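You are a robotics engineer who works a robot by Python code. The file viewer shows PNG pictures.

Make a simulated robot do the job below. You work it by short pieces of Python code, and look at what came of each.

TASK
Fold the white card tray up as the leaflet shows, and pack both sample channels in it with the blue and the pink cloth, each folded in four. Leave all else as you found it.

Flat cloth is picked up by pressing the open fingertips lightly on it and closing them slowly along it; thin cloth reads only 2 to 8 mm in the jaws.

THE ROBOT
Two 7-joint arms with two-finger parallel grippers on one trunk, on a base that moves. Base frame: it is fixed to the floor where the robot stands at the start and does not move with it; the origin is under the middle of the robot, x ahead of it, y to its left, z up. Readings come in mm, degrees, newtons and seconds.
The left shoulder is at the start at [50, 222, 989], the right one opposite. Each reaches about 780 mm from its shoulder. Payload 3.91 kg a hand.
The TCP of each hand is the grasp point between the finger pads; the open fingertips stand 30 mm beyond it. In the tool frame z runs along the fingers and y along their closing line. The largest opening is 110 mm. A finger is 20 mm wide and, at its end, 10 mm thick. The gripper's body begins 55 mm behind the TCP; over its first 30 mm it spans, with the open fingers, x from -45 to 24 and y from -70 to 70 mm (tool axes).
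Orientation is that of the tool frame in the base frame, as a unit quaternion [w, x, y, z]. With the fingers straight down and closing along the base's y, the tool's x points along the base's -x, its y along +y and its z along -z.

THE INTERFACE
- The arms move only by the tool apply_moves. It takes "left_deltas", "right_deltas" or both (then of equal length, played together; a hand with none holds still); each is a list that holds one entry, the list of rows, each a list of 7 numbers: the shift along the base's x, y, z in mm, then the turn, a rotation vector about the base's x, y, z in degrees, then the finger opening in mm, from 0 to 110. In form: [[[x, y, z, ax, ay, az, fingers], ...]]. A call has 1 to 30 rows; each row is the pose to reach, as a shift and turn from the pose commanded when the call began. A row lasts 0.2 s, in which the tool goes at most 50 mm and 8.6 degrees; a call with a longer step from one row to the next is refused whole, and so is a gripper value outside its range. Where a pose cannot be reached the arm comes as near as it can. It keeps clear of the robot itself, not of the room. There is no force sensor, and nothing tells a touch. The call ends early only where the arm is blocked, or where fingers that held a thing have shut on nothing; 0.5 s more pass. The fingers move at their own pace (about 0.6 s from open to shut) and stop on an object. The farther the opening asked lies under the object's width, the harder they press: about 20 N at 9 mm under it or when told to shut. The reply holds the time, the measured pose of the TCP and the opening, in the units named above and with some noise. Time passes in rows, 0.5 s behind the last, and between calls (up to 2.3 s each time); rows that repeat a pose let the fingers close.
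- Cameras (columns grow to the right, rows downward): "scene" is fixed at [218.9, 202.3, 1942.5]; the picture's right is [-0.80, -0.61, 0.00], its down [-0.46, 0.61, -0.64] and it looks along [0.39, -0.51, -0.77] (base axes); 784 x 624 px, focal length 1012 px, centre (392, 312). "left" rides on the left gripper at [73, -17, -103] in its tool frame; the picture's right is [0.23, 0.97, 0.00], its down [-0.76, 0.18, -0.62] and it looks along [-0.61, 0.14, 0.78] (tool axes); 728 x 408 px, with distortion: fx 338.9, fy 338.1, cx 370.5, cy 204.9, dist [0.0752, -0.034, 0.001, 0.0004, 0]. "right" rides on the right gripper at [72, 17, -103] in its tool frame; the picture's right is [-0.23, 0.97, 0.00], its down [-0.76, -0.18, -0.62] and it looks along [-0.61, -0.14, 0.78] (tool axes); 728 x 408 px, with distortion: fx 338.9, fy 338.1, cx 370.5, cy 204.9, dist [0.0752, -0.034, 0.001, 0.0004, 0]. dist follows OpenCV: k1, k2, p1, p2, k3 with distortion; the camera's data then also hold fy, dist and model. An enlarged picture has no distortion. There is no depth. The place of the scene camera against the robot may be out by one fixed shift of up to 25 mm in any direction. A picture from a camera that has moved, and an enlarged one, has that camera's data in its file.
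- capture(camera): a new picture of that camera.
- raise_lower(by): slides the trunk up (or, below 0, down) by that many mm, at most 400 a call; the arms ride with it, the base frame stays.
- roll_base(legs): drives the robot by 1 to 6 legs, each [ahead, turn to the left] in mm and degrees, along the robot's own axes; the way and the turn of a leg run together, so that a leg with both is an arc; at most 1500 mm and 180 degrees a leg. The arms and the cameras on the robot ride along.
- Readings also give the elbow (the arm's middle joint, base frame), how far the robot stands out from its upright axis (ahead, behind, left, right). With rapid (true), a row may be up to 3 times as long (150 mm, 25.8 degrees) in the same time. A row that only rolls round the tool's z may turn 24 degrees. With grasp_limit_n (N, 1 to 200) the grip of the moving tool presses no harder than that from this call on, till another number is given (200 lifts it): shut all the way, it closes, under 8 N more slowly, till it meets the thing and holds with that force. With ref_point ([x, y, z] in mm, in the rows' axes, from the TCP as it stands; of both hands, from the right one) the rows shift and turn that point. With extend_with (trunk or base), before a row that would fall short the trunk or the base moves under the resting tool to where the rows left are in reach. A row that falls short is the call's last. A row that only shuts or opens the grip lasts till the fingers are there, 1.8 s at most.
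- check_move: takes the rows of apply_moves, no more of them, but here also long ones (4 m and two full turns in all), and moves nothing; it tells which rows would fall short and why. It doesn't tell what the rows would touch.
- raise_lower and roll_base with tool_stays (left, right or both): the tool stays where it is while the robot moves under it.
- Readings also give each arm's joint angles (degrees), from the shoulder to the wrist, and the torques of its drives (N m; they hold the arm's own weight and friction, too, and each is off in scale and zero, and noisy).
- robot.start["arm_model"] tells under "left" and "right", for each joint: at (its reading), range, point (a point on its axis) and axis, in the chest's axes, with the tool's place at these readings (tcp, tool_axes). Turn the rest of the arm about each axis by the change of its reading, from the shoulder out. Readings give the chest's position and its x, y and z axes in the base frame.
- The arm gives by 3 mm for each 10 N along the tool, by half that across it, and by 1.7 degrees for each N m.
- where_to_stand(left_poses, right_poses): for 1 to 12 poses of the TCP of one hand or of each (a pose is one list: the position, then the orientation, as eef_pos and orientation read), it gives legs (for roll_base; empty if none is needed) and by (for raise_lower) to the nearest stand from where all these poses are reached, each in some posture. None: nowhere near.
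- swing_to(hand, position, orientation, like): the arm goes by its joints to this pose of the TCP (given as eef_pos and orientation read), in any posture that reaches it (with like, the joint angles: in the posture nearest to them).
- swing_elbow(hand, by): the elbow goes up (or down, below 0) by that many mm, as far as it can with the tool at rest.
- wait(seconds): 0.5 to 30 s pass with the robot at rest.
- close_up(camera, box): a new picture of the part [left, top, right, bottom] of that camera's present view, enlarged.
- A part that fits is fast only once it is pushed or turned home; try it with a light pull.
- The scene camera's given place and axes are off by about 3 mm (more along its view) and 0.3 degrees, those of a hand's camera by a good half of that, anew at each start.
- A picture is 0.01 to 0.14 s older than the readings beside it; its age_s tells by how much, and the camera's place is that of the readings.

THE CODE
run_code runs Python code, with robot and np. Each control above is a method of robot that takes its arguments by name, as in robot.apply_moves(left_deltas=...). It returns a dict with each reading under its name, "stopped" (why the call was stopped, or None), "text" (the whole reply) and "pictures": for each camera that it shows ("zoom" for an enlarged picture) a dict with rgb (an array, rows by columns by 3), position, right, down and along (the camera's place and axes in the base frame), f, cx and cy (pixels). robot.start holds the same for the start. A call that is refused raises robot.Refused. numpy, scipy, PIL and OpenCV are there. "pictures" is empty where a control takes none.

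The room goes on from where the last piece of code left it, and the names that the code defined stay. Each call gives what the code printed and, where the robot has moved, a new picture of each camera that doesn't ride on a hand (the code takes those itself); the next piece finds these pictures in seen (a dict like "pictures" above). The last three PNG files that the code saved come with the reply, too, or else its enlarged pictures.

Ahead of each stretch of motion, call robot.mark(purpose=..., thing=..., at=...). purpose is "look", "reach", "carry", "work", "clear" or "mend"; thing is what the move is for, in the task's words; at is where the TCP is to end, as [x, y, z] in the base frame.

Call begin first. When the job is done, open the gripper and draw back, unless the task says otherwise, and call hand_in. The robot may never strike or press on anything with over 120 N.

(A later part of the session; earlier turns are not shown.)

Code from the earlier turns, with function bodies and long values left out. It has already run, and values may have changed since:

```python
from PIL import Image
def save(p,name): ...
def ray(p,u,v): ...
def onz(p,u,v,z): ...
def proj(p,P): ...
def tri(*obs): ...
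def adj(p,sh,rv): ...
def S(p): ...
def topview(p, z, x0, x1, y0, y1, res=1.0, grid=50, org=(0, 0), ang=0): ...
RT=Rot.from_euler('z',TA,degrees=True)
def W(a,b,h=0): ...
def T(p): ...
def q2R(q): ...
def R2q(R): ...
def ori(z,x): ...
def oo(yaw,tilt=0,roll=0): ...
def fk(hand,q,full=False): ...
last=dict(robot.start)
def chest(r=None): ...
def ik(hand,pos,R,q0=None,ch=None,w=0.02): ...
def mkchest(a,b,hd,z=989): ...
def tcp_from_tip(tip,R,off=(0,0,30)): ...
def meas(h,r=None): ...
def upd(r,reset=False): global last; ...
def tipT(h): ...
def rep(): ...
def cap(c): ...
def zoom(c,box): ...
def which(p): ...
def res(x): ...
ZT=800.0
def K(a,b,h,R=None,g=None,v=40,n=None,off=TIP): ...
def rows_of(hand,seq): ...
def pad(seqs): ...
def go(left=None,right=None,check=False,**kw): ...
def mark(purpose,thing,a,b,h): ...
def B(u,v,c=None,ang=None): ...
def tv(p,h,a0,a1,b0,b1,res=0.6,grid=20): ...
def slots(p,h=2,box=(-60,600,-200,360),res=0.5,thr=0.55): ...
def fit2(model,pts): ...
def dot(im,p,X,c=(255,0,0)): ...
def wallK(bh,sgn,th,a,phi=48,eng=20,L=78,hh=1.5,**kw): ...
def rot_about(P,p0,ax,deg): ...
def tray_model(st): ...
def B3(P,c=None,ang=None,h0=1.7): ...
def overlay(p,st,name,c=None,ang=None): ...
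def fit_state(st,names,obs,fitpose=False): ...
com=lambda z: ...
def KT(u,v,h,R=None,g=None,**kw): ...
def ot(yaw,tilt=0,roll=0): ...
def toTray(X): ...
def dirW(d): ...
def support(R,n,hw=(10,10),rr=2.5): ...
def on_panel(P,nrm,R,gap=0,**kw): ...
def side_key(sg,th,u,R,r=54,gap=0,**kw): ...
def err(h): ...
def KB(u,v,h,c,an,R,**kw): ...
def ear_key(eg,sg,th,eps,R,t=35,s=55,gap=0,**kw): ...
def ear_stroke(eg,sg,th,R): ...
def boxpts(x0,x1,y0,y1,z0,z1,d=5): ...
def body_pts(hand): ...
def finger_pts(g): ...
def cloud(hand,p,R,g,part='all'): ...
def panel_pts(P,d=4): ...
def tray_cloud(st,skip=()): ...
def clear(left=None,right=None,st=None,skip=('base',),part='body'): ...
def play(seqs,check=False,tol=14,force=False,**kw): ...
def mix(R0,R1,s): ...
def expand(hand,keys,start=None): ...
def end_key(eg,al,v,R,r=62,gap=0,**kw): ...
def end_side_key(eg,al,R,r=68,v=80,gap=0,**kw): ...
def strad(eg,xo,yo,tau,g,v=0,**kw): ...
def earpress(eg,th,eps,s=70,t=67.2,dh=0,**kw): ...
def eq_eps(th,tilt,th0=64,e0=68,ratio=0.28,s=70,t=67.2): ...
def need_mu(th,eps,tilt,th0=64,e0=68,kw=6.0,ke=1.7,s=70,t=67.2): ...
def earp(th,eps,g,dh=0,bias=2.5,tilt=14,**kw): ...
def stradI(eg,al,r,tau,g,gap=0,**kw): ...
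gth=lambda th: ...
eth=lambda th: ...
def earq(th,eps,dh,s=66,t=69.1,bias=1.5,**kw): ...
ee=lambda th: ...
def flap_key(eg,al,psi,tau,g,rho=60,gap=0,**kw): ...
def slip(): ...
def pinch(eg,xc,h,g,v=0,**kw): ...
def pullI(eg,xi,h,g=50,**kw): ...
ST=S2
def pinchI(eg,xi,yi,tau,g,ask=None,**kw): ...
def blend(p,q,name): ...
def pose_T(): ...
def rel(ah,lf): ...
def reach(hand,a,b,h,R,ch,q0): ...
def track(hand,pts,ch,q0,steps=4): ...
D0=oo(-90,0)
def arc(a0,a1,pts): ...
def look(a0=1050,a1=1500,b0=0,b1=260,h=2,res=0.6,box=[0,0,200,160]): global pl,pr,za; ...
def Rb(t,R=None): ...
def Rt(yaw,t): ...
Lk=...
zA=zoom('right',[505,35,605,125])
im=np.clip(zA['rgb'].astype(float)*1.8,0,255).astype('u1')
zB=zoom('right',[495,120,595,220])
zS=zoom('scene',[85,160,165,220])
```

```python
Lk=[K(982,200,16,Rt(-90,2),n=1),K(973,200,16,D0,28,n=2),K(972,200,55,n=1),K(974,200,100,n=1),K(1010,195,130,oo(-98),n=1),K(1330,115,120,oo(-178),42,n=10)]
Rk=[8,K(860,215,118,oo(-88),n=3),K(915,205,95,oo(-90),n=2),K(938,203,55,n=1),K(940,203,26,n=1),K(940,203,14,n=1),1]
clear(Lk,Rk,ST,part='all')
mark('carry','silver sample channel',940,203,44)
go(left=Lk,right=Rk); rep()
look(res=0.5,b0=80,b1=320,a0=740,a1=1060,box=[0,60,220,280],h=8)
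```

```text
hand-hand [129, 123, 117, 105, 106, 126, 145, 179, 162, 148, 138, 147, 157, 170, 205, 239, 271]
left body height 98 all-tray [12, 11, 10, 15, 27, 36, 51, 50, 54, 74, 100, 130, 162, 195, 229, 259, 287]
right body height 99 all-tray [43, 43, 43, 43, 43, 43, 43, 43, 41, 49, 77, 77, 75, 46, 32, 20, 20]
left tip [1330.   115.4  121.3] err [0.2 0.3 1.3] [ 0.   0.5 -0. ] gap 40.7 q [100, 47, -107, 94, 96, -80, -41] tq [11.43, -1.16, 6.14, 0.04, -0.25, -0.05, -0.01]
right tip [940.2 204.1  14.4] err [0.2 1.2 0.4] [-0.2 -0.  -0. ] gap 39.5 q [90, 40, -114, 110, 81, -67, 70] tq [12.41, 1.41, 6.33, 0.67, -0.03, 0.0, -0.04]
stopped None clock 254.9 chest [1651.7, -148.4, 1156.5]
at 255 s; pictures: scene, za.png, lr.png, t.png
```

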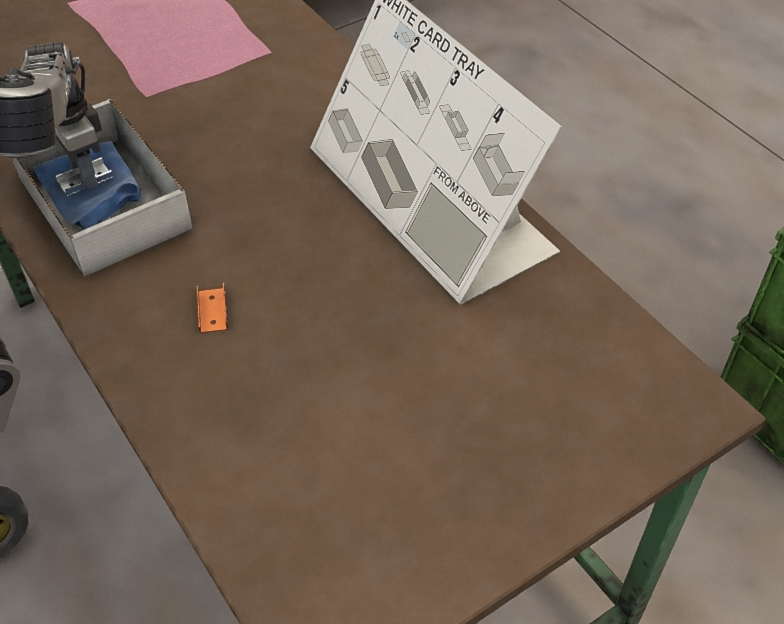

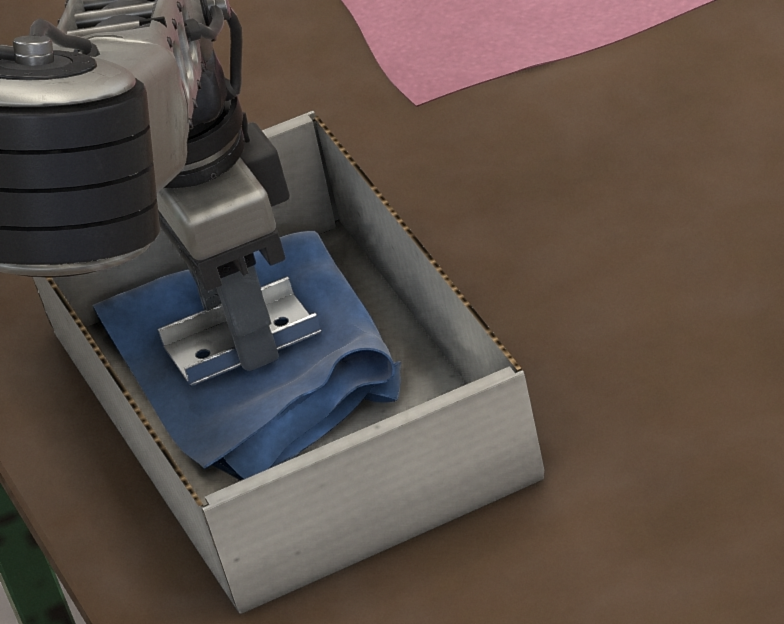

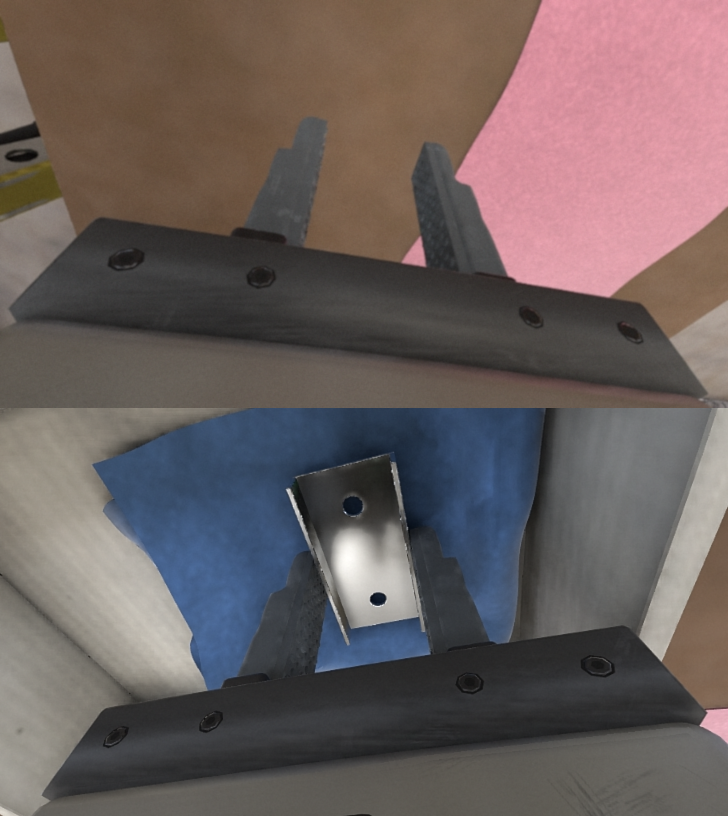

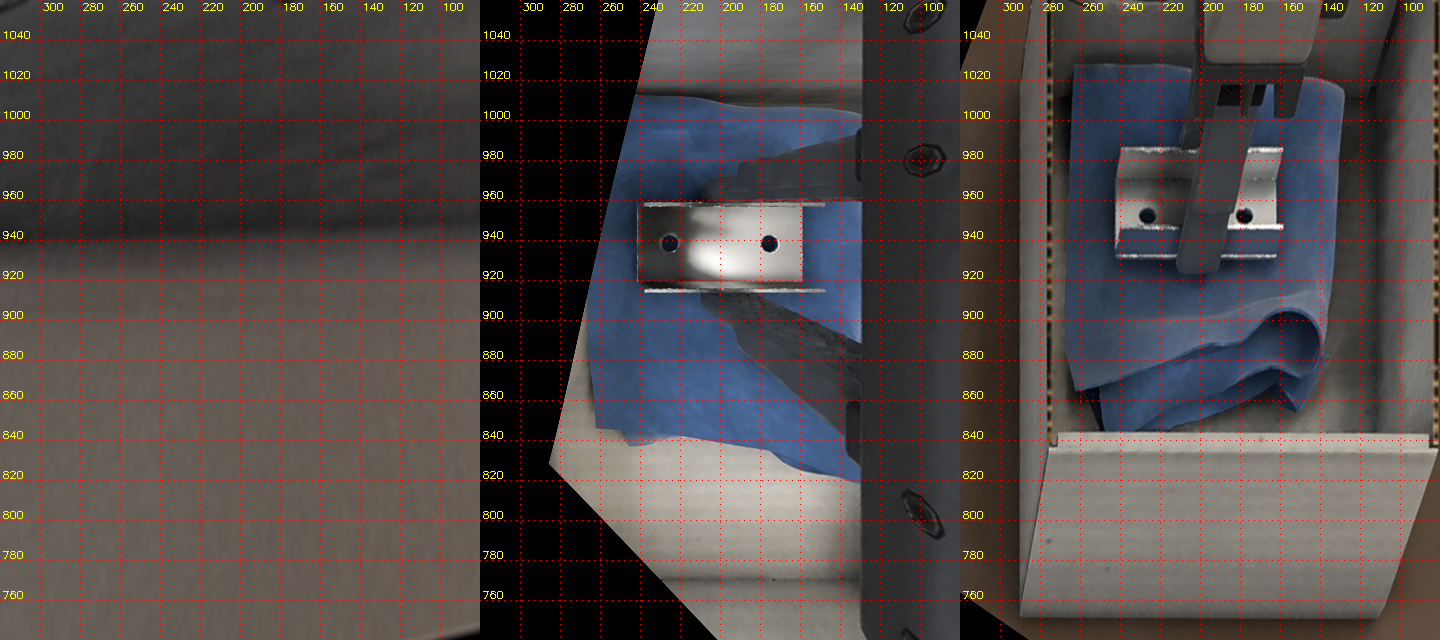

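```python
mark('clear','silver sample channel',920,203,135)
go(right=[K(940,203,13,g=54,n=2),K(939,203,50,n=1),K(925,202,92,oo(-86),n=1)])
Ro=oo(-25.4)
Rk=[K(885,198,116,oo(-78),58,n=1),K(700,175,116,oo(-42),60,n=5),K(625,165,85,oo(-29),n=2),K(592,161.5,45,Ro,n=2),K(586.4,160.8,12,n=1),K(586.4,160.8,1.5,n=1),1,K(586.4,160.8,1.5,g=34,n=2),1]
clear(None,Rk,ST,part='all')
mark('reach','orange sample channel',586.4,160.8,31.5)
go(right=Rk); rep()
pr=cap('right'); save(pr,'r.png')
```

```text
hand-hand [313, 349, 387, 426, 466, 505, 540, 576, 593, 610, 618, 619, 619, 619, 619, 619]
right body height 86 all-tray [83, 61, 39, 37, 37, 41, 62, 100, 115, 120, 109, 105, 105, 105, 105, 105]
left tip [1329.6  115.3  120.9] err [-0.2  0.3  0.9] [-0.1  0.3  0.1] gap 40.7 q [100, 47, -107, 94, 96, -80, -41] tq [11.68, -0.54, 6.26, -0.14, -0.14, 0.01, -0.04]
right tip [586.6 161.3   1.7] err [0.2 0.5 0.2] [-0.  -0.1 -0.3] gap 39.5 q [87, 67, -114, 68, 99, -65, -66] tq [9.58, 1.09, 5.36, -1.17, -0.11, 0.01, 0.0]
stopped None clock 261.0 chest [1651.9, -148.3, 1156.6]
at 261 s; pictures: scene, r.png
```

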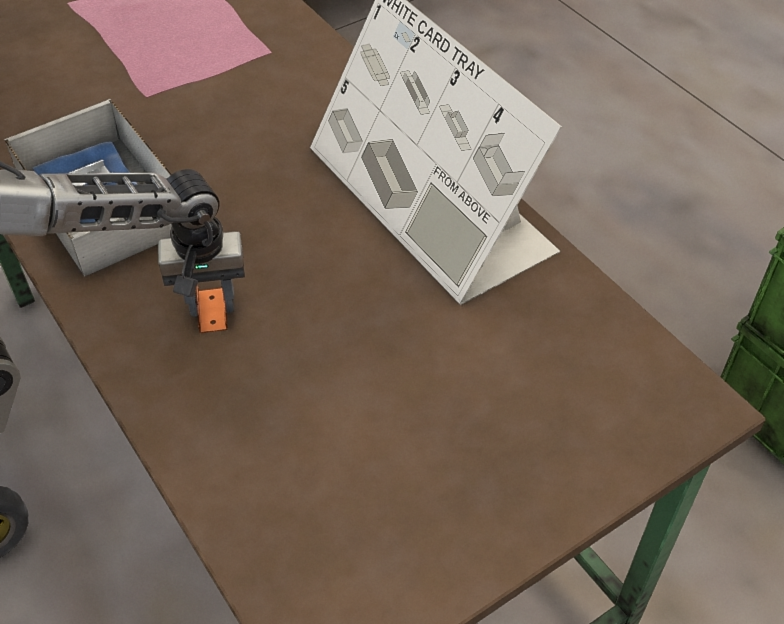

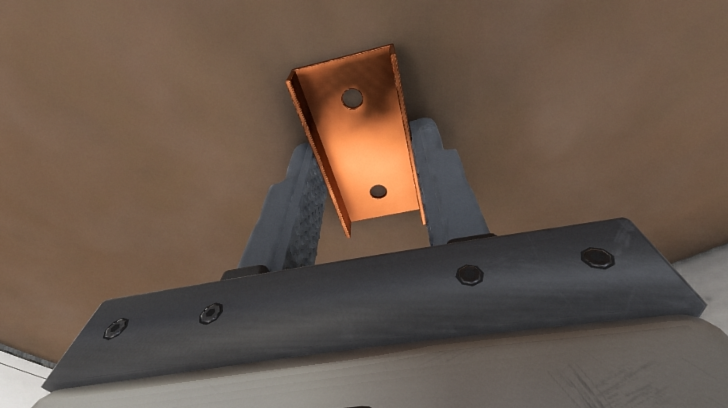

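```python
Rk=[K(590,162,30,n=1),K(608,166,70,oo(-31),n=1),K(640,172,102,oo(-39),n=1),K(680,180,118,oo(-47),n=1),K(820,199,116,oo(-78),n=4),K(860,204,94,oo(-86),n=1),K(877,205,62,oo(-90),n=1)]
clear(None,Rk,ST,part='all')
mark('carry','orange sample channel',878,205,45)
go(right=Rk); rep()
look(res=0.5,b0=80,b1=320,a0=740,a1=1060,box=[0,60,220,280],h=14)
```

```text
hand-hand [613, 594, 564, 524, 486, 448, 412, 377, 339, 324]
right body height 115 all-tray [114, 116, 91, 60, 39, 38, 37, 49, 74, 76]
left tip [1329.7  115.2  121. ] err [-0.2  0.2  1. ] [-0.1  0.3  0.1] gap 40.7 q [100, 47, -107, 94, 96, -80, -41] tq [11.56, -0.48, 6.17, -0.36, -0.16, 0.01, -0.04]
right tip [877.1 204.8  62.6] err [ 0.1 -0.   0.6] [-0.3 -0.1  0.1] gap 39.5 q [97, 53, -114, 114, 86, -72, 60] tq [11.3, 0.83, 6.6, 0.23, -0.03, -0.03, -0.05]
stopped None clock 264.2 chest [1651.8, -148.4, 1157.3]
at 264 s; pictures: scene, za.png, lr.png, t.png
```

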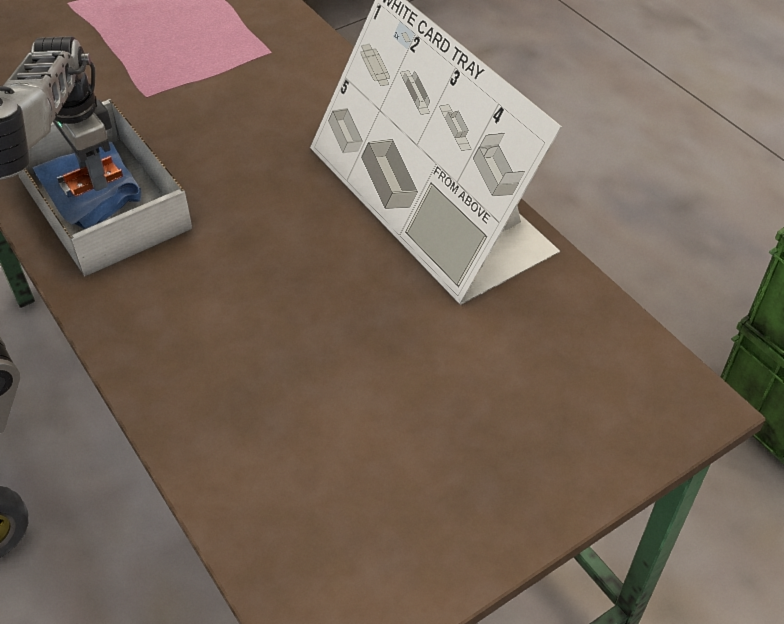

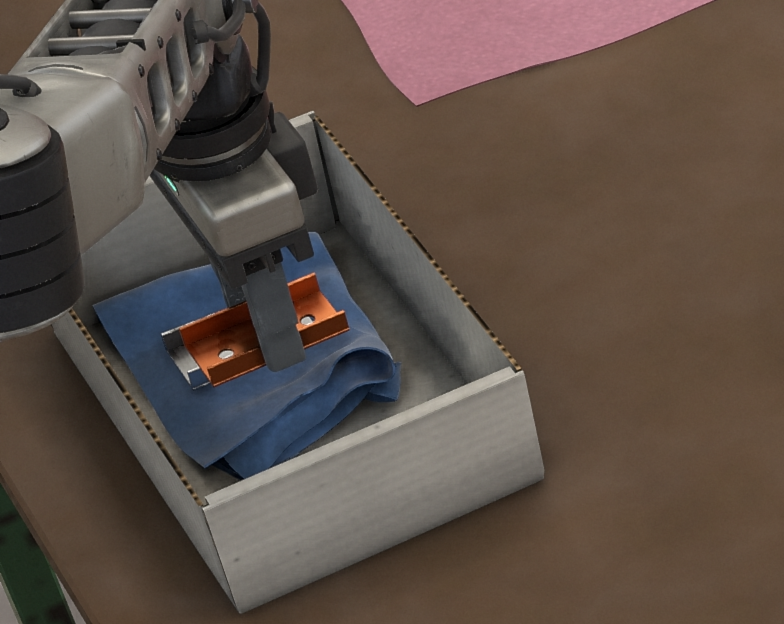

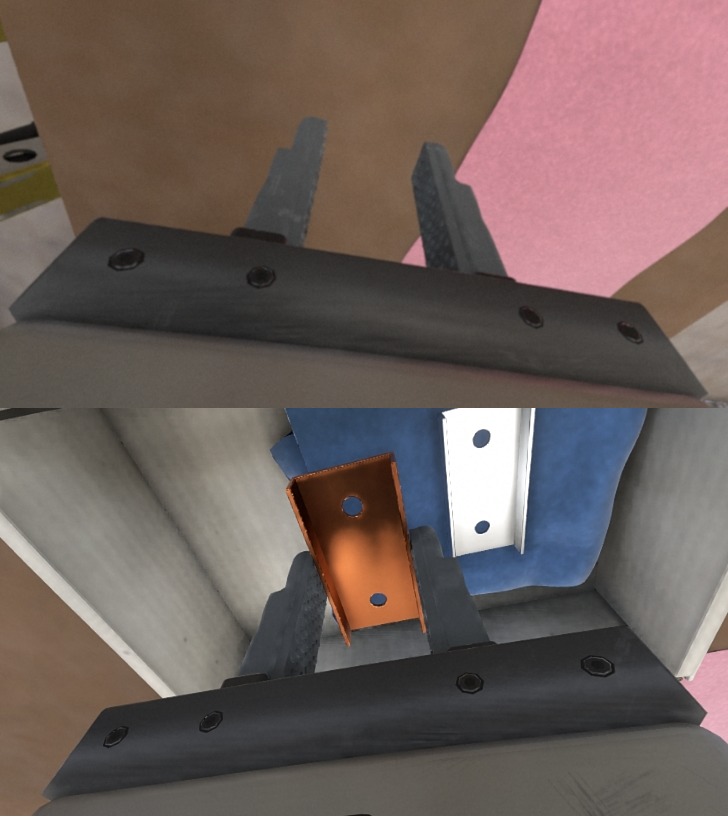

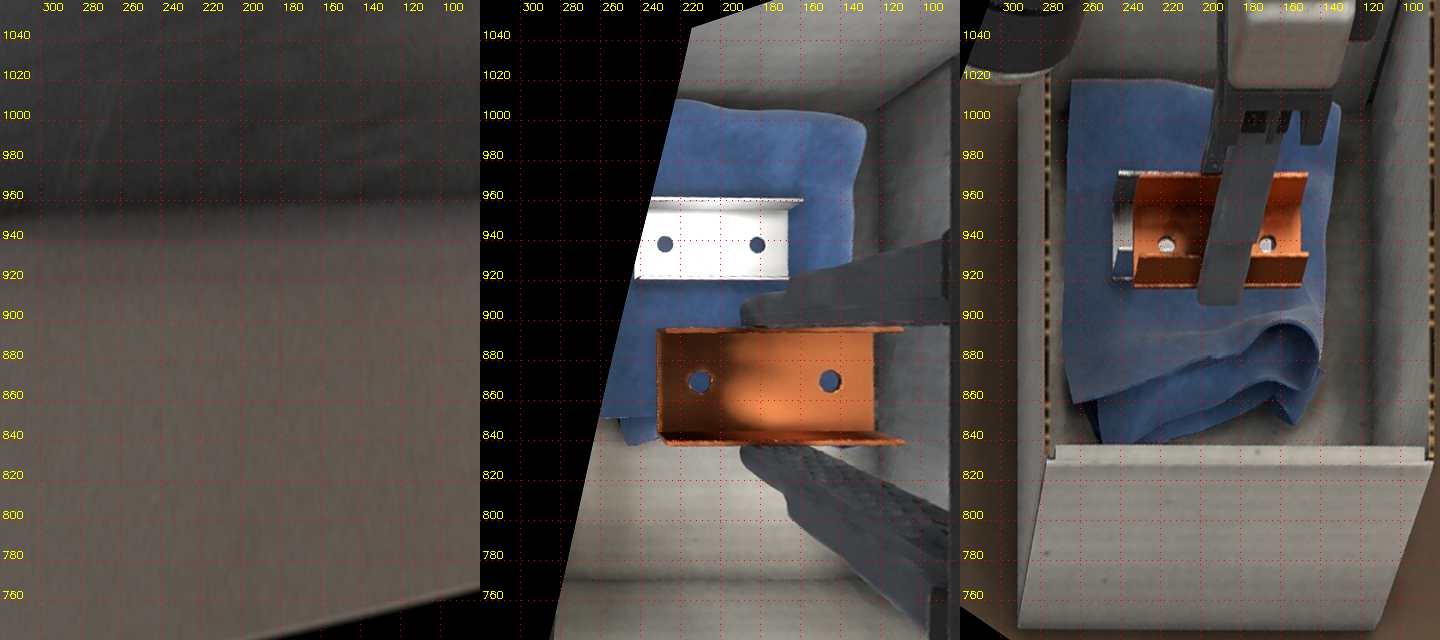

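```python
go(right=[K(880,209,34,n=1),K(881,210,22,n=1),K(881,210,16,n=1),1,K(880,210,16,g=49,n=2)]); rep()
Rk=[K(880,210,50,n=1),K(886,206,94,oo(-86),n=1),K(915,190,120,oo(-78),n=1)]
mark('clear','orange sample channel',915,190,150)
go(right=Rk); rep()
look(res=0.5,b0=80,b1=320,a0=740,a1=1060,box=[0,60,220,280],h=14)
```

```text
left tip [1329.6  115.3  121. ] err [-0.2  0.3  1. ] [-0.1  0.3  0.1] gap 40.7 q [100, 47, -107, 94, 96, -80, -41] tq [11.61, -0.97, 6.24, -0.2, -0.15, 0.03, -0.03]
right tip [879.2 209.8  17.2] err [-0.8  0.   1.2] [-0.3 -0.1 -0.4] gap 49.8 q [91, 52, -115, 112, 80, -67, 62] tq [10.5, 1.29, 6.01, 0.26, -0.06, 0.12, -0.06]
stopped None clock 265.7 chest [1651.8, -148.3, 1157.3]
left tip [1329.5  115.3  120.9] err [-0.3  0.4  0.9] [-0.1  0.3  0.1] gap 40.7 q [100, 47, -107, 94, 96, -79, -41] tq [12.13, -0.52, 6.45, -0.08, -0.08, 0.03, -0.04]
right tip [914.5 190.3 121.6] err [-0.6  0.2  1.6] [ 0.1 -0.1 -0.1] gap 49.8 q [102, 47, -108, 112, 94, -78, 50] tq [11.65, 0.34, 6.52, -0.5, -0.2, 0.16, 0.06]
stopped None clock 266.8 chest [1651.7, -148.2, 1158.9]
at 267 s; pictures: scene, za.png, lr.png, t.png
```

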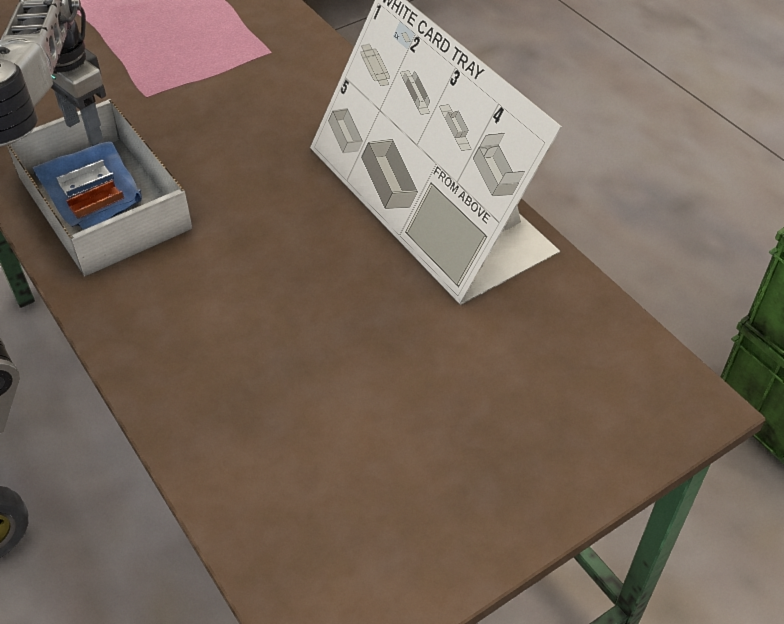

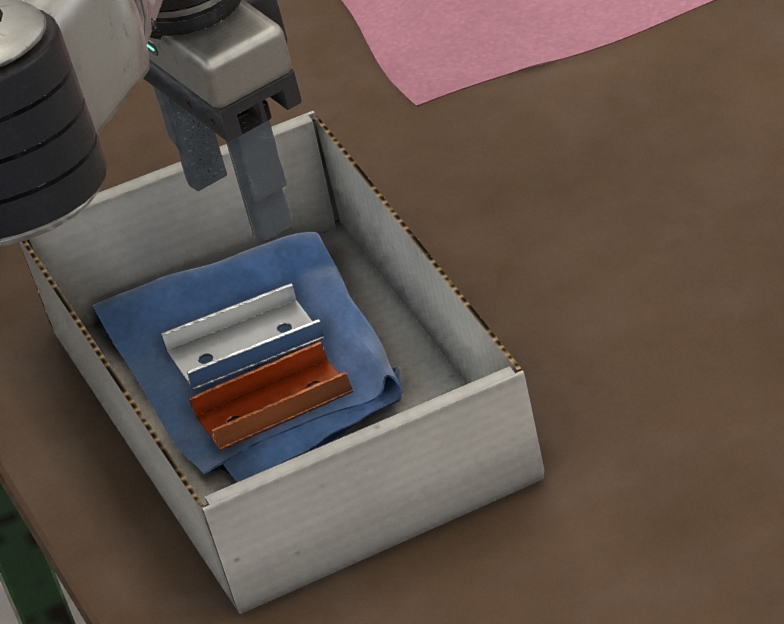

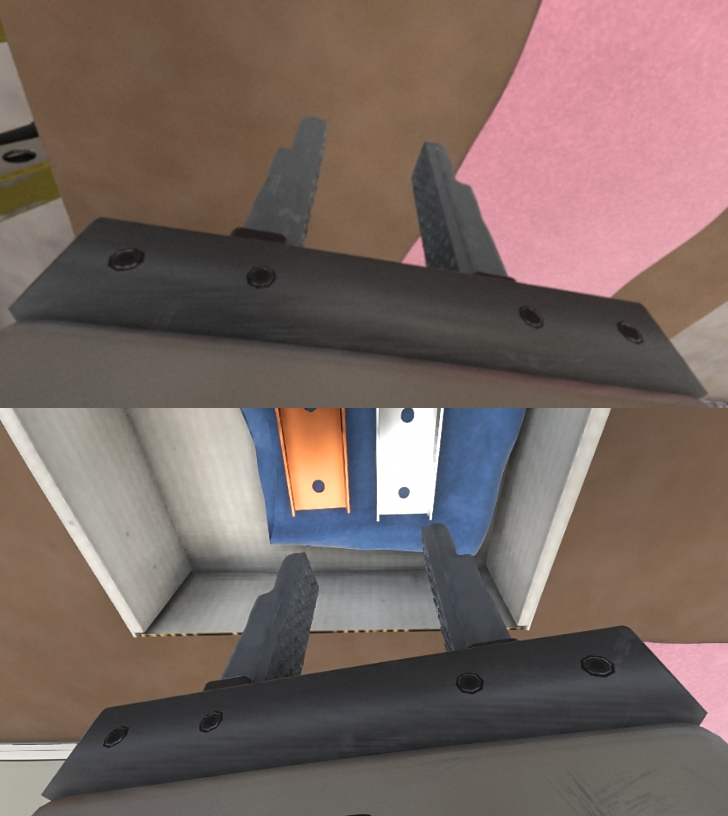

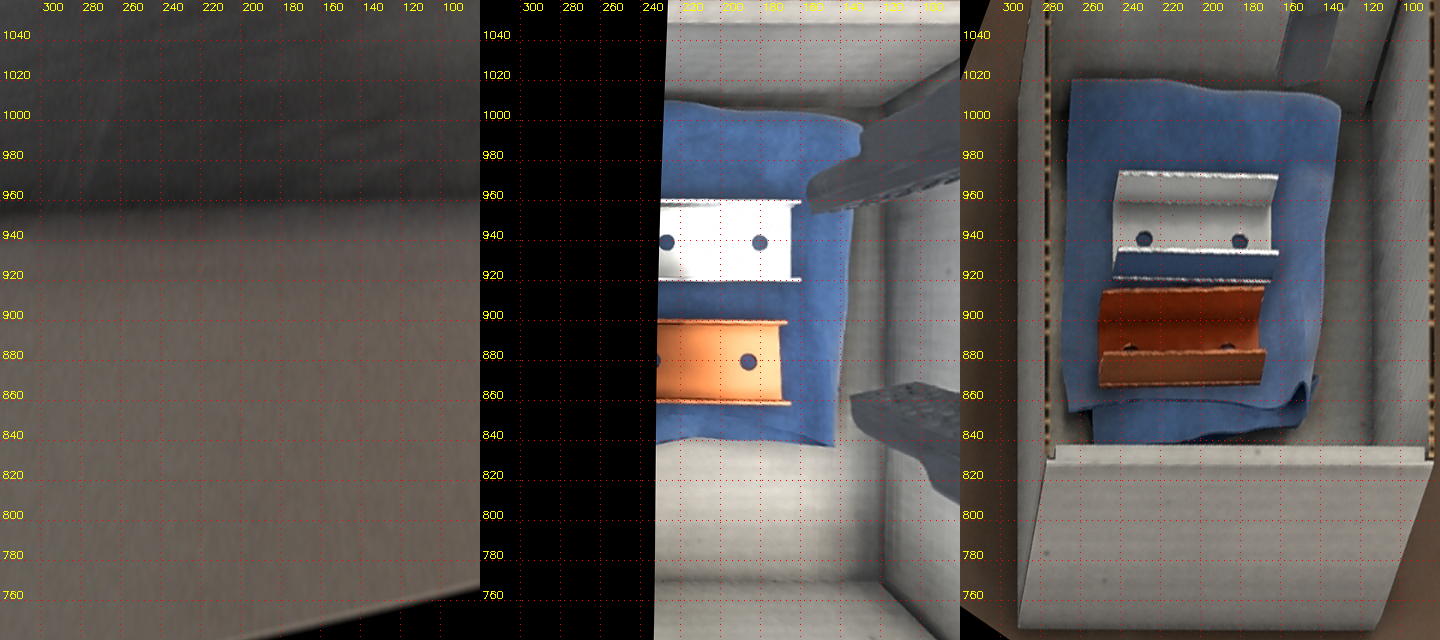

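```python
ch=mkchest(1107,563,-84,1156)
track('left',[('now',1386,118,120,oo(-171)),('pin',1426,0,0,oo(180)),('drag',1426,230,20,oo(180)),('top',1422,140,85,oo(180)),('rel',1418,45,12,Rt(180,15)),('end',1425,70,0,Rt(-90,5)),('f2',1120,70,14,Rt(-90,-18))],ch,last['left_joint angles'])
track('right',[('now',962,185,120,oo(-71)),('pin',1120,0,0,oo(0)),('drag',1120,230,20,oo(0)),('top',1116,140,85,oo(0)),('rel',1112,45,12,Rt(0,-15)),('pk',1165,70,0,Rt(-90,-10)),('hang',1000,200,260,oo(-90)),('lay',830,200,30,oo(-90))],ch,last['right_joint angles'])
print(RT.inv().apply(Rt(180,15).apply([0,0,1])),RT.inv().apply(Rt(0,-15).apply([0,0,1])))
```

```text
now        e=0.0 [ 100   47 -107   96   96  -80  -40]
  pin        e=0.0 [  81   24 -106   42   99  -71  -78]
  drag       e=0.0 [  90   66 -114  117   79  -69  -43]
  top        e=0.0 [  96   54 -107   99   91  -77  -51]
  rel        e=0.0 [  81   19 -105   35  102  -88  -81]
  end        e=0.0 [  85   41 -109   72   98  -66   23]
  f2         e=0.0 [  83  -17 -113   42   91  -85   55]
  now        e=0.0 [ 103   51 -109  123   92  -79   57]
  pin        e=0.0 [  81    3 -105   44   95  -73  -42]
  drag       e=0.0 [  87   18 -110  111   80  -71   11]
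  top        e=0.0 [  93   20 -104   97   92  -77   -7]
  rel        e=0.0 [  80    2 -101   40  102  -86  -47]
  pk         e=0.0 [  82   11 -106   71   93  -62   65]
  hang       e=0.0 [117  44 -95 119 113 -93  80]
  lay        e=0.0 [  94   75 -117  123   77  -70   56]
[ 3.51875907e-17  2.58819045e-01 -9.65925826e-01] [ 8.82056955e-18  2.58819045e-01 -9.65925826e-01]
at 267 s; pictures: none, as the robot has not moved
```

```python
mark('reach','pink cloth',1120,10,30)
r=robot.roll_base(legs=[[28,7]]); upd(r,True); rep(); print(pose_T())
Rk=[K(1060,95,122,oo(-38),42,n=4),K(1120,14,50,Rt(0,2.3),38,n=5)]
Lk=[K(1426,12,50,Rt(180,-2.3),38,n=9)]
clear(Lk,Rk,ST,part='all')
go(left=Lk,right=Rk); rep()
look(res=0.5,b0=-120,b1=100,a0=1060,a1=1490,box=[50,0,290,120],h=1)
```

```text
left tip [1388.4  119.3  121. ] err [0. 0. 0.] [-0.  0. -0.] gap 40.7 q [100, 47, -107, 94, 96, -79, -41] tq [11.17, -1.16, 6.19, -0.47, -0.16, -0.01, -0.04]
right tip [967.8 142.5 121.4] err [0. 0. 0.] [ 0.  0. -0.] gap 49.8 q [102, 47, -108, 112, 94, -78, 50] tq [11.59, 0.51, 6.44, -0.55, -0.13, 0.09, 0.01]
stopped None clock 268.0 chest [1644.3, -174.6, 1158.9]
(np.float64(1107.1126715427297), np.float64(568.2166598310188), -84.0)
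hand-hand [265, 249, 235, 218, 208, 199, 192, 186, 182]
left body height 132 all-tray [338, 339, 340, 341, 343, 346, 349, 353, 357]
right body height 132 all-tray [42, 42, 44, 51, 59, 66, 78, 91, 93]
left tip [1425.3   12.3   50.4] err [-0.6  0.4  0.4] [-0.1  0.1 -0.1] gap 37.6 q [87, 31, -104, 56, 96, -73, -72] tq [14.37, 0.67, 4.9, -0.18, -0.27, 0.14, -0.03]
right tip [1120.4   14.8   50.4] err [0.3 0.8 0.4] [ 0.  -0.1 -0.1] gap 37.6 q [86, 8, -103, 58, 93, -75, -34] tq [16.24, 1.29, 5.4, -0.51, -0.29, 0.16, 0.06]
stopped None clock 270.2 chest [1644.2, -174.3, 1159.3]
at 270 s; pictures: scene, za.png, lr.png, t.png
```

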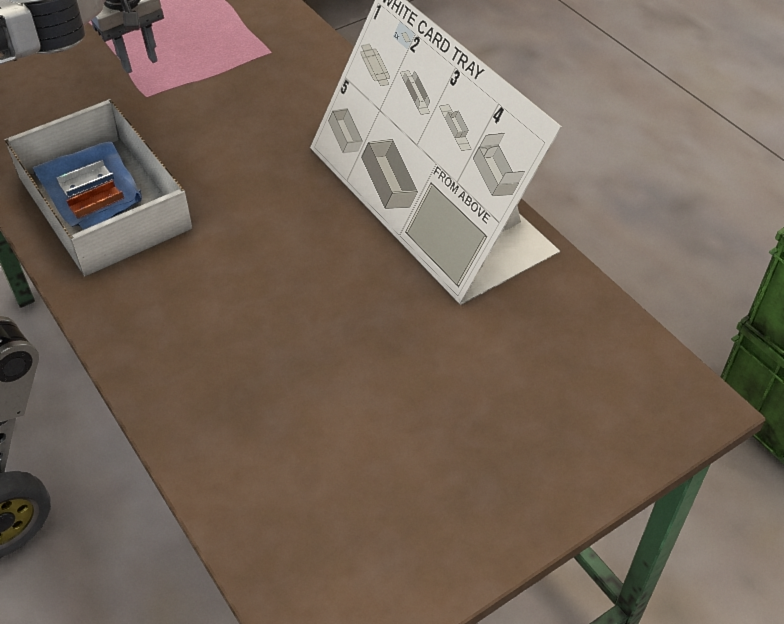

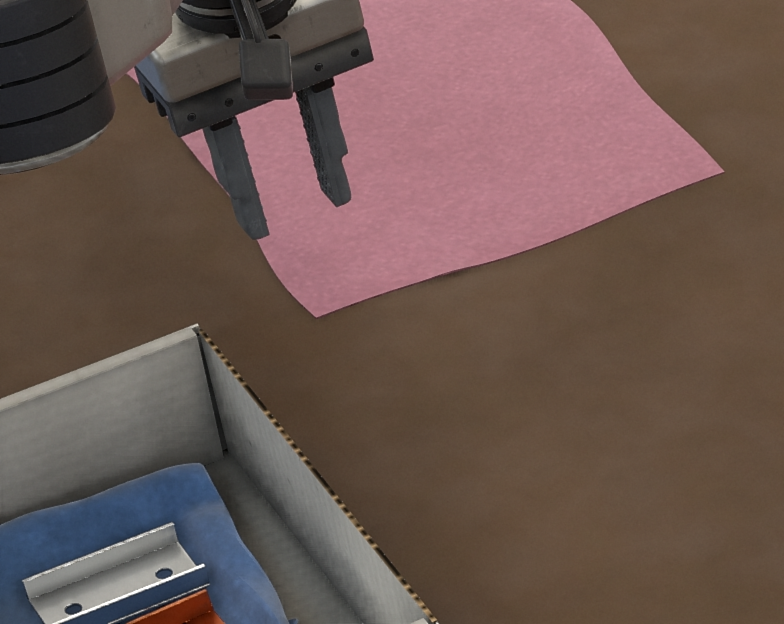

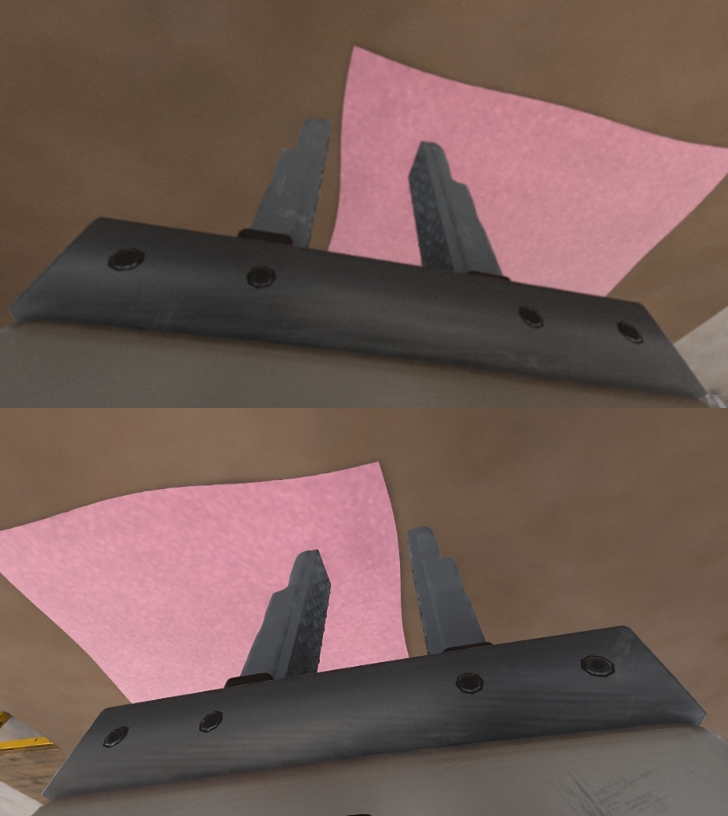

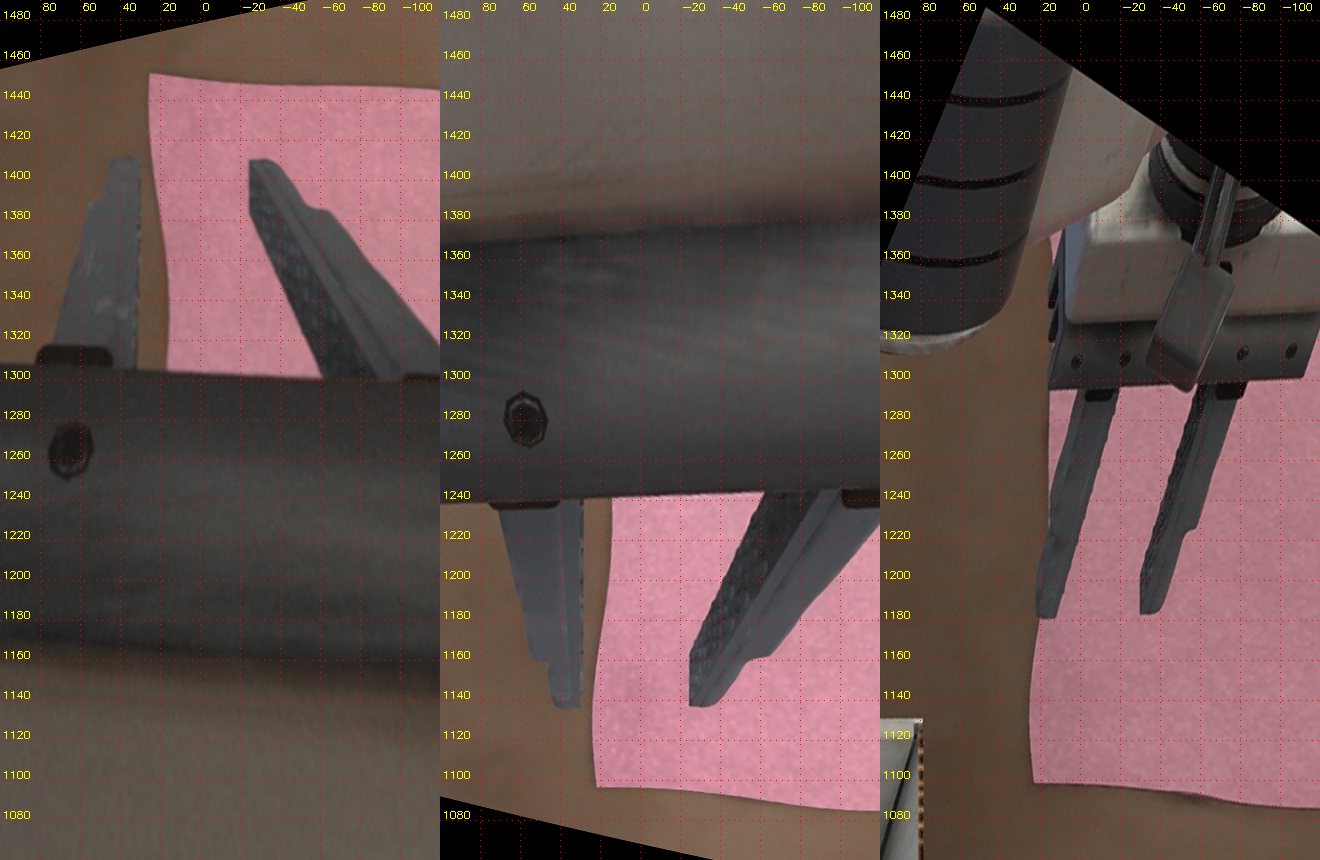

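```python
def edgepinch(a,bedge,yaw,sg):
    pin=bedge+3-38; ks=[K(a,pin+19,12,Rt(yaw,sg*2.2),38,n=1),K(a,pin+19,3,n=1),K(a,pin+19,-2,n=1),1]
    for g,t in[(33,2.5),(28,2.9),(23,3.4),(18,4),(13,4.8),(8,5.5),(4,5.5)]: ks.append(K(a,pin+g/2,-1.8,Rt(yaw,sg*t),g,n=1))
    return ks+[K(a,pin+1,-0.5,g=0,n=1)]
mark('work','pink cloth',1122,-10,30)
go(left=edgepinch(1426,25.5,180,-1),right=edgepinch(1122,24,0,1)); rep()
look(res=0.5,b0=-120,b1=100,a0=1060,a1=1490,box=[50,0,290,120],h=1)
zl=zoom('left',[290,50,470,200]); zr=zoom('right',[270,50,450,200]); Image.fromarray(np.vstack([zl['rgb'],zr['rgb']])).save('zz.png')
```

```text
left tip [ 1.4257e+03 -8.0000e+00  9.0000e-01] err [-0.2  0.4  1.4] [ 0.1  0.1 -0.4] gap 3.0 q [81, 25, -105, 45, 96, -66, -76] tq [14.12, 1.05, 4.04, -0.18, -0.16, 0.14, -0.08]
right tip [1122.    -9.4    1.5] err [-0.1  0.7  1.9] [-0.3 -0.1  0.1] gap 0.0 q [80, 4, -104, 47, 88, -69, -38] tq [13.79, 0.71, 4.01, -0.97, -0.39, 0.07, -0.01]
stopped None clock 272.8 chest [1644.2, -173.8, 1159.6]
at 273 s; pictures: scene, lr.png, t.png, zz.png
```

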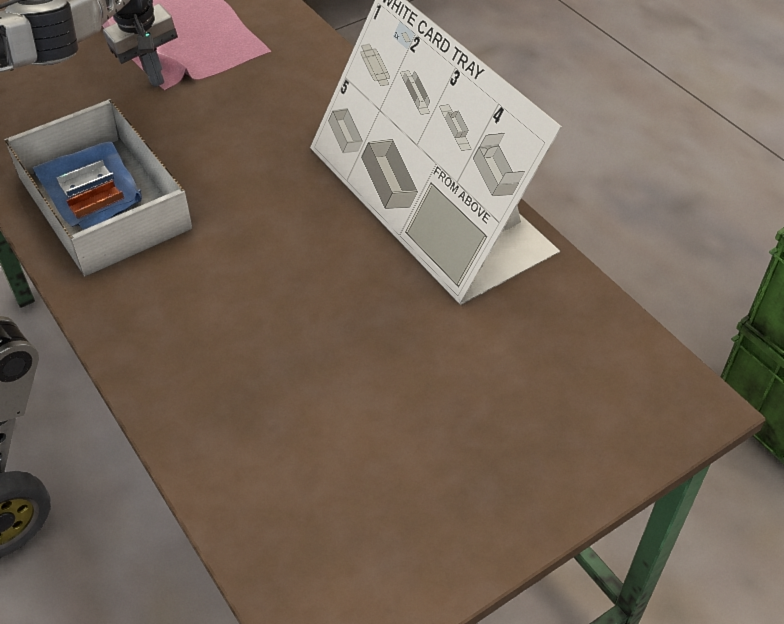

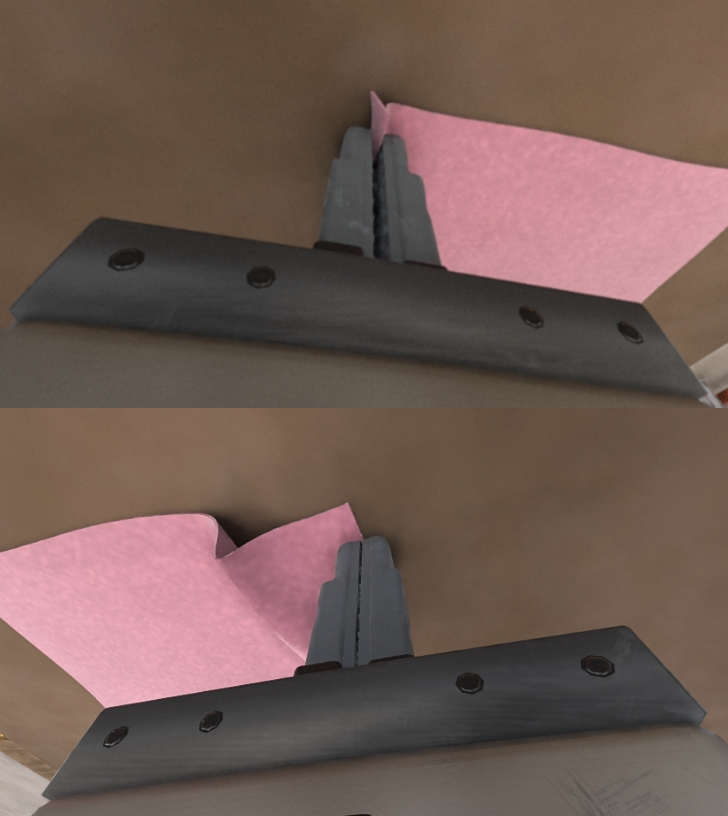

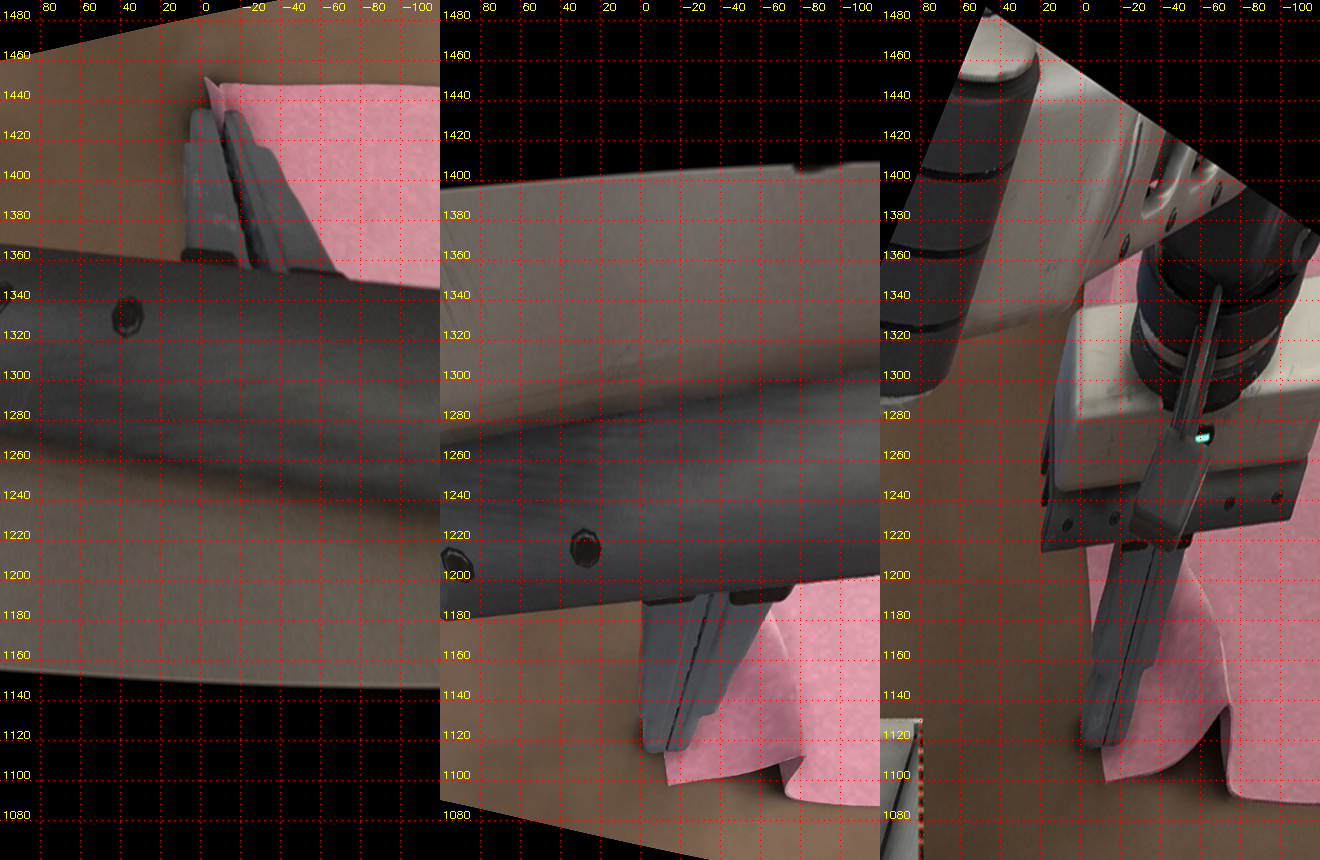

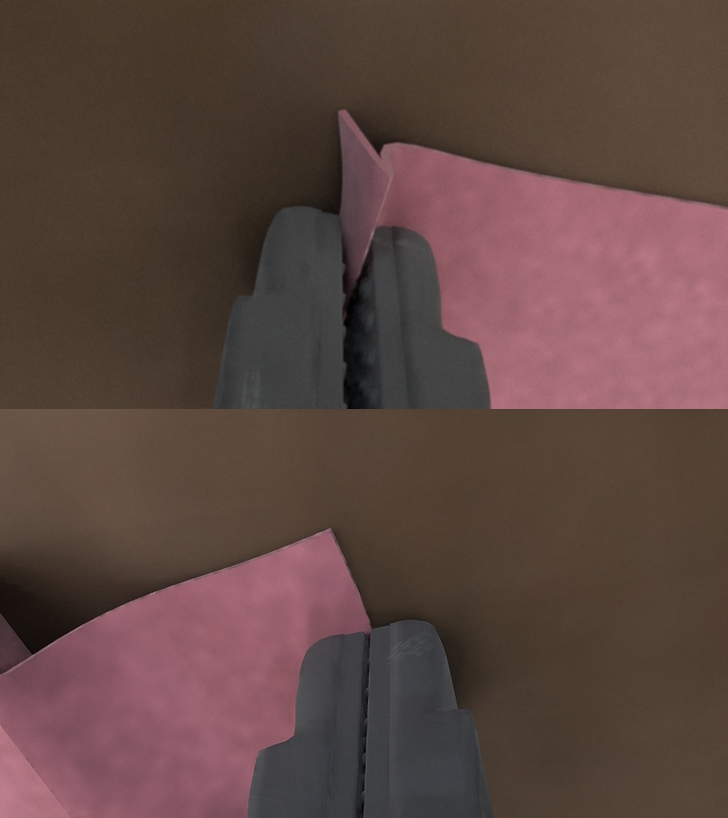

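```python
mark('mend','pink cloth',1122,-8,30)
go(right=[K(1122,-9,22,Rt(0,3),6,n=1),K(1122,-24,22,Rt(0,1),40,n=2),K(1122,-24,6,n=1),K(1122,-24,-2.5,n=1),1]); rep()
zr=zoom('right',[180,50,480,230]); save(zr,'zr.png')
za=zoom('scene',[120,30,230,115]); save(za,'za.png')
```

```text
left tip [ 1.4263e+03 -7.6000e+00  9.0000e-01] err [0.4 0.8 1.4] [ 0.1  0.1 -0.4] gap 3.0 q [81, 25, -105, 45, 96, -66, -76] tq [13.43, 0.09, 3.83, -0.76, -0.2, 0.06, -0.08]
right tip [1121.6  -23.2    1.9] err [-0.5  0.8  4.4] [ 0.  -0.3  0.3] gap 40.3 q [78, -6, -102, 25, 95, -74, -53] tq [11.44, -0.11, 2.69, -0.82, -0.28, 0.13, -0.02]
stopped None clock 274.3 chest [1644.4, -173.5, 1158.5]
at 274 s; pictures: scene, zr.png, za.png
```

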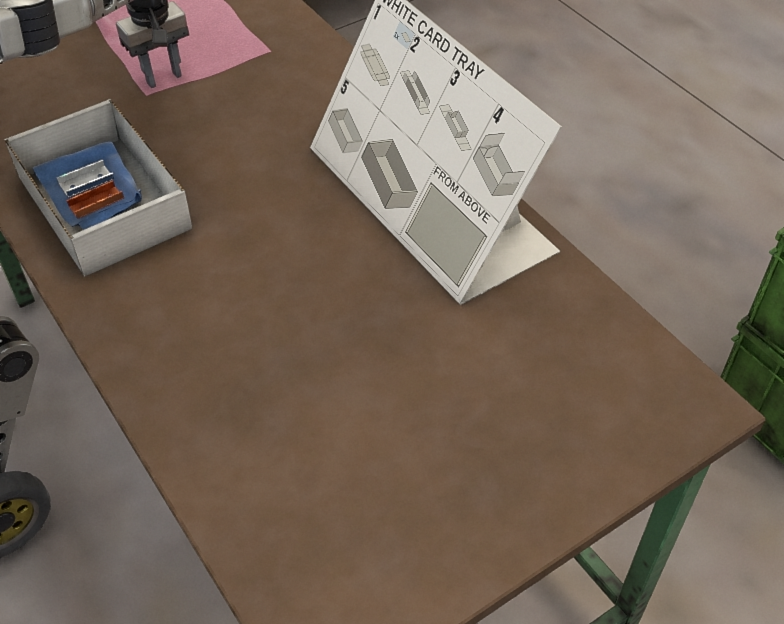

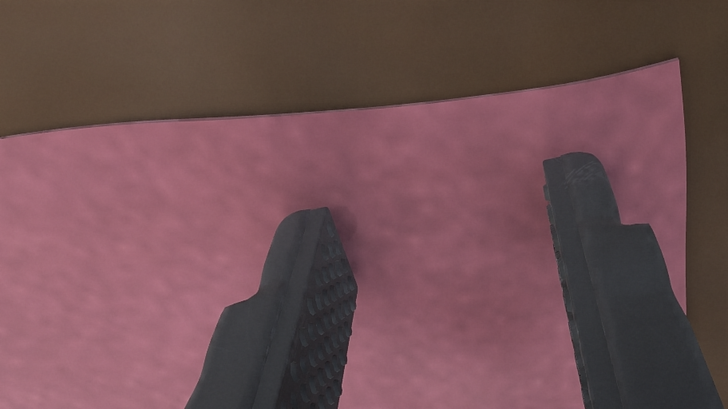

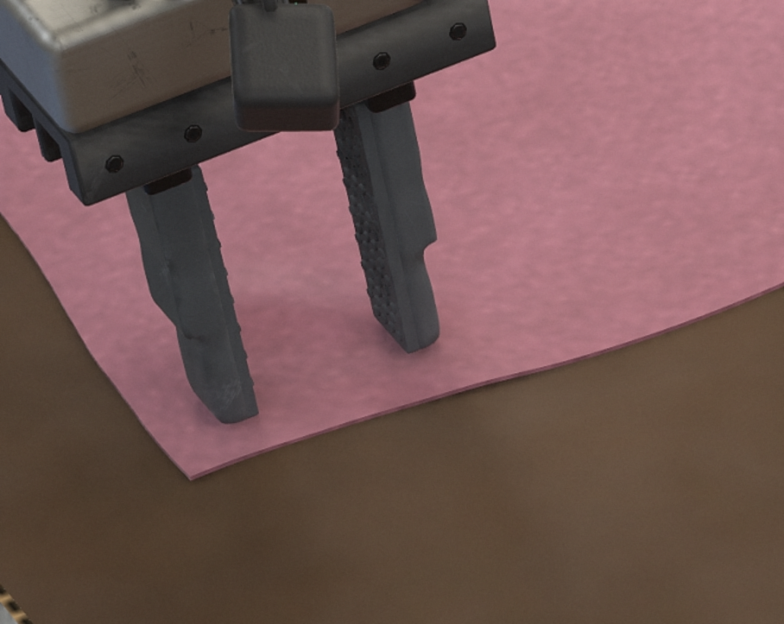

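```python
e=[T(onz(zr,u,v,ZT+1.5))[:2].round(1) for u,v in[(678,58),(684,170),(685,290)]]; print(e)
be=float(e[1][1]); pin=be-7-35
Rk=[K(1122,-20,8,Rt(0,0),35,n=1),K(1122,pin+17.5,8,n=1),K(1122,pin+17.5,-1.5,n=1),1,K(1122,pin+2.5,-1,g=5,n=6),K(1122,pin+2,-0.5,g=0,n=1)]
go(right=Rk); rep()
zr=zoom('right',[180,50,480,230]); save(zr,'zr.png')
za=zoom('scene',[120,30,230,115]); save(za,'za.png')
```

```text
[array([1100.5,   20. ]), array([1121.5,   20.1]), array([1148.9,   19.1])]
left tip [ 1.4262e+03 -7.9000e+00  9.0000e-01] err [0.2 0.5 1.4] [ 0.1  0.1 -0.4] gap 3.0 q [81, 25, -105, 45, 96, -66, -76] tq [13.58, 0.48, 3.74, -0.26, -0.21, 0.05, -0.03]
right tip [1122.6  -19.4    1.7] err [0.5 0.5 2.2] [-0.1 -0.2  0.3] gap 2.3 q [78, -6, -101, 25, 94, -75, -53] tq [14.44, 0.38, 3.1, -1.21, -0.33, 0.05, -0.02]
stopped None clock 276.9 chest [1644.3, -173.9, 1158.3]
at 277 s; pictures: scene, zr.png, za.png
```

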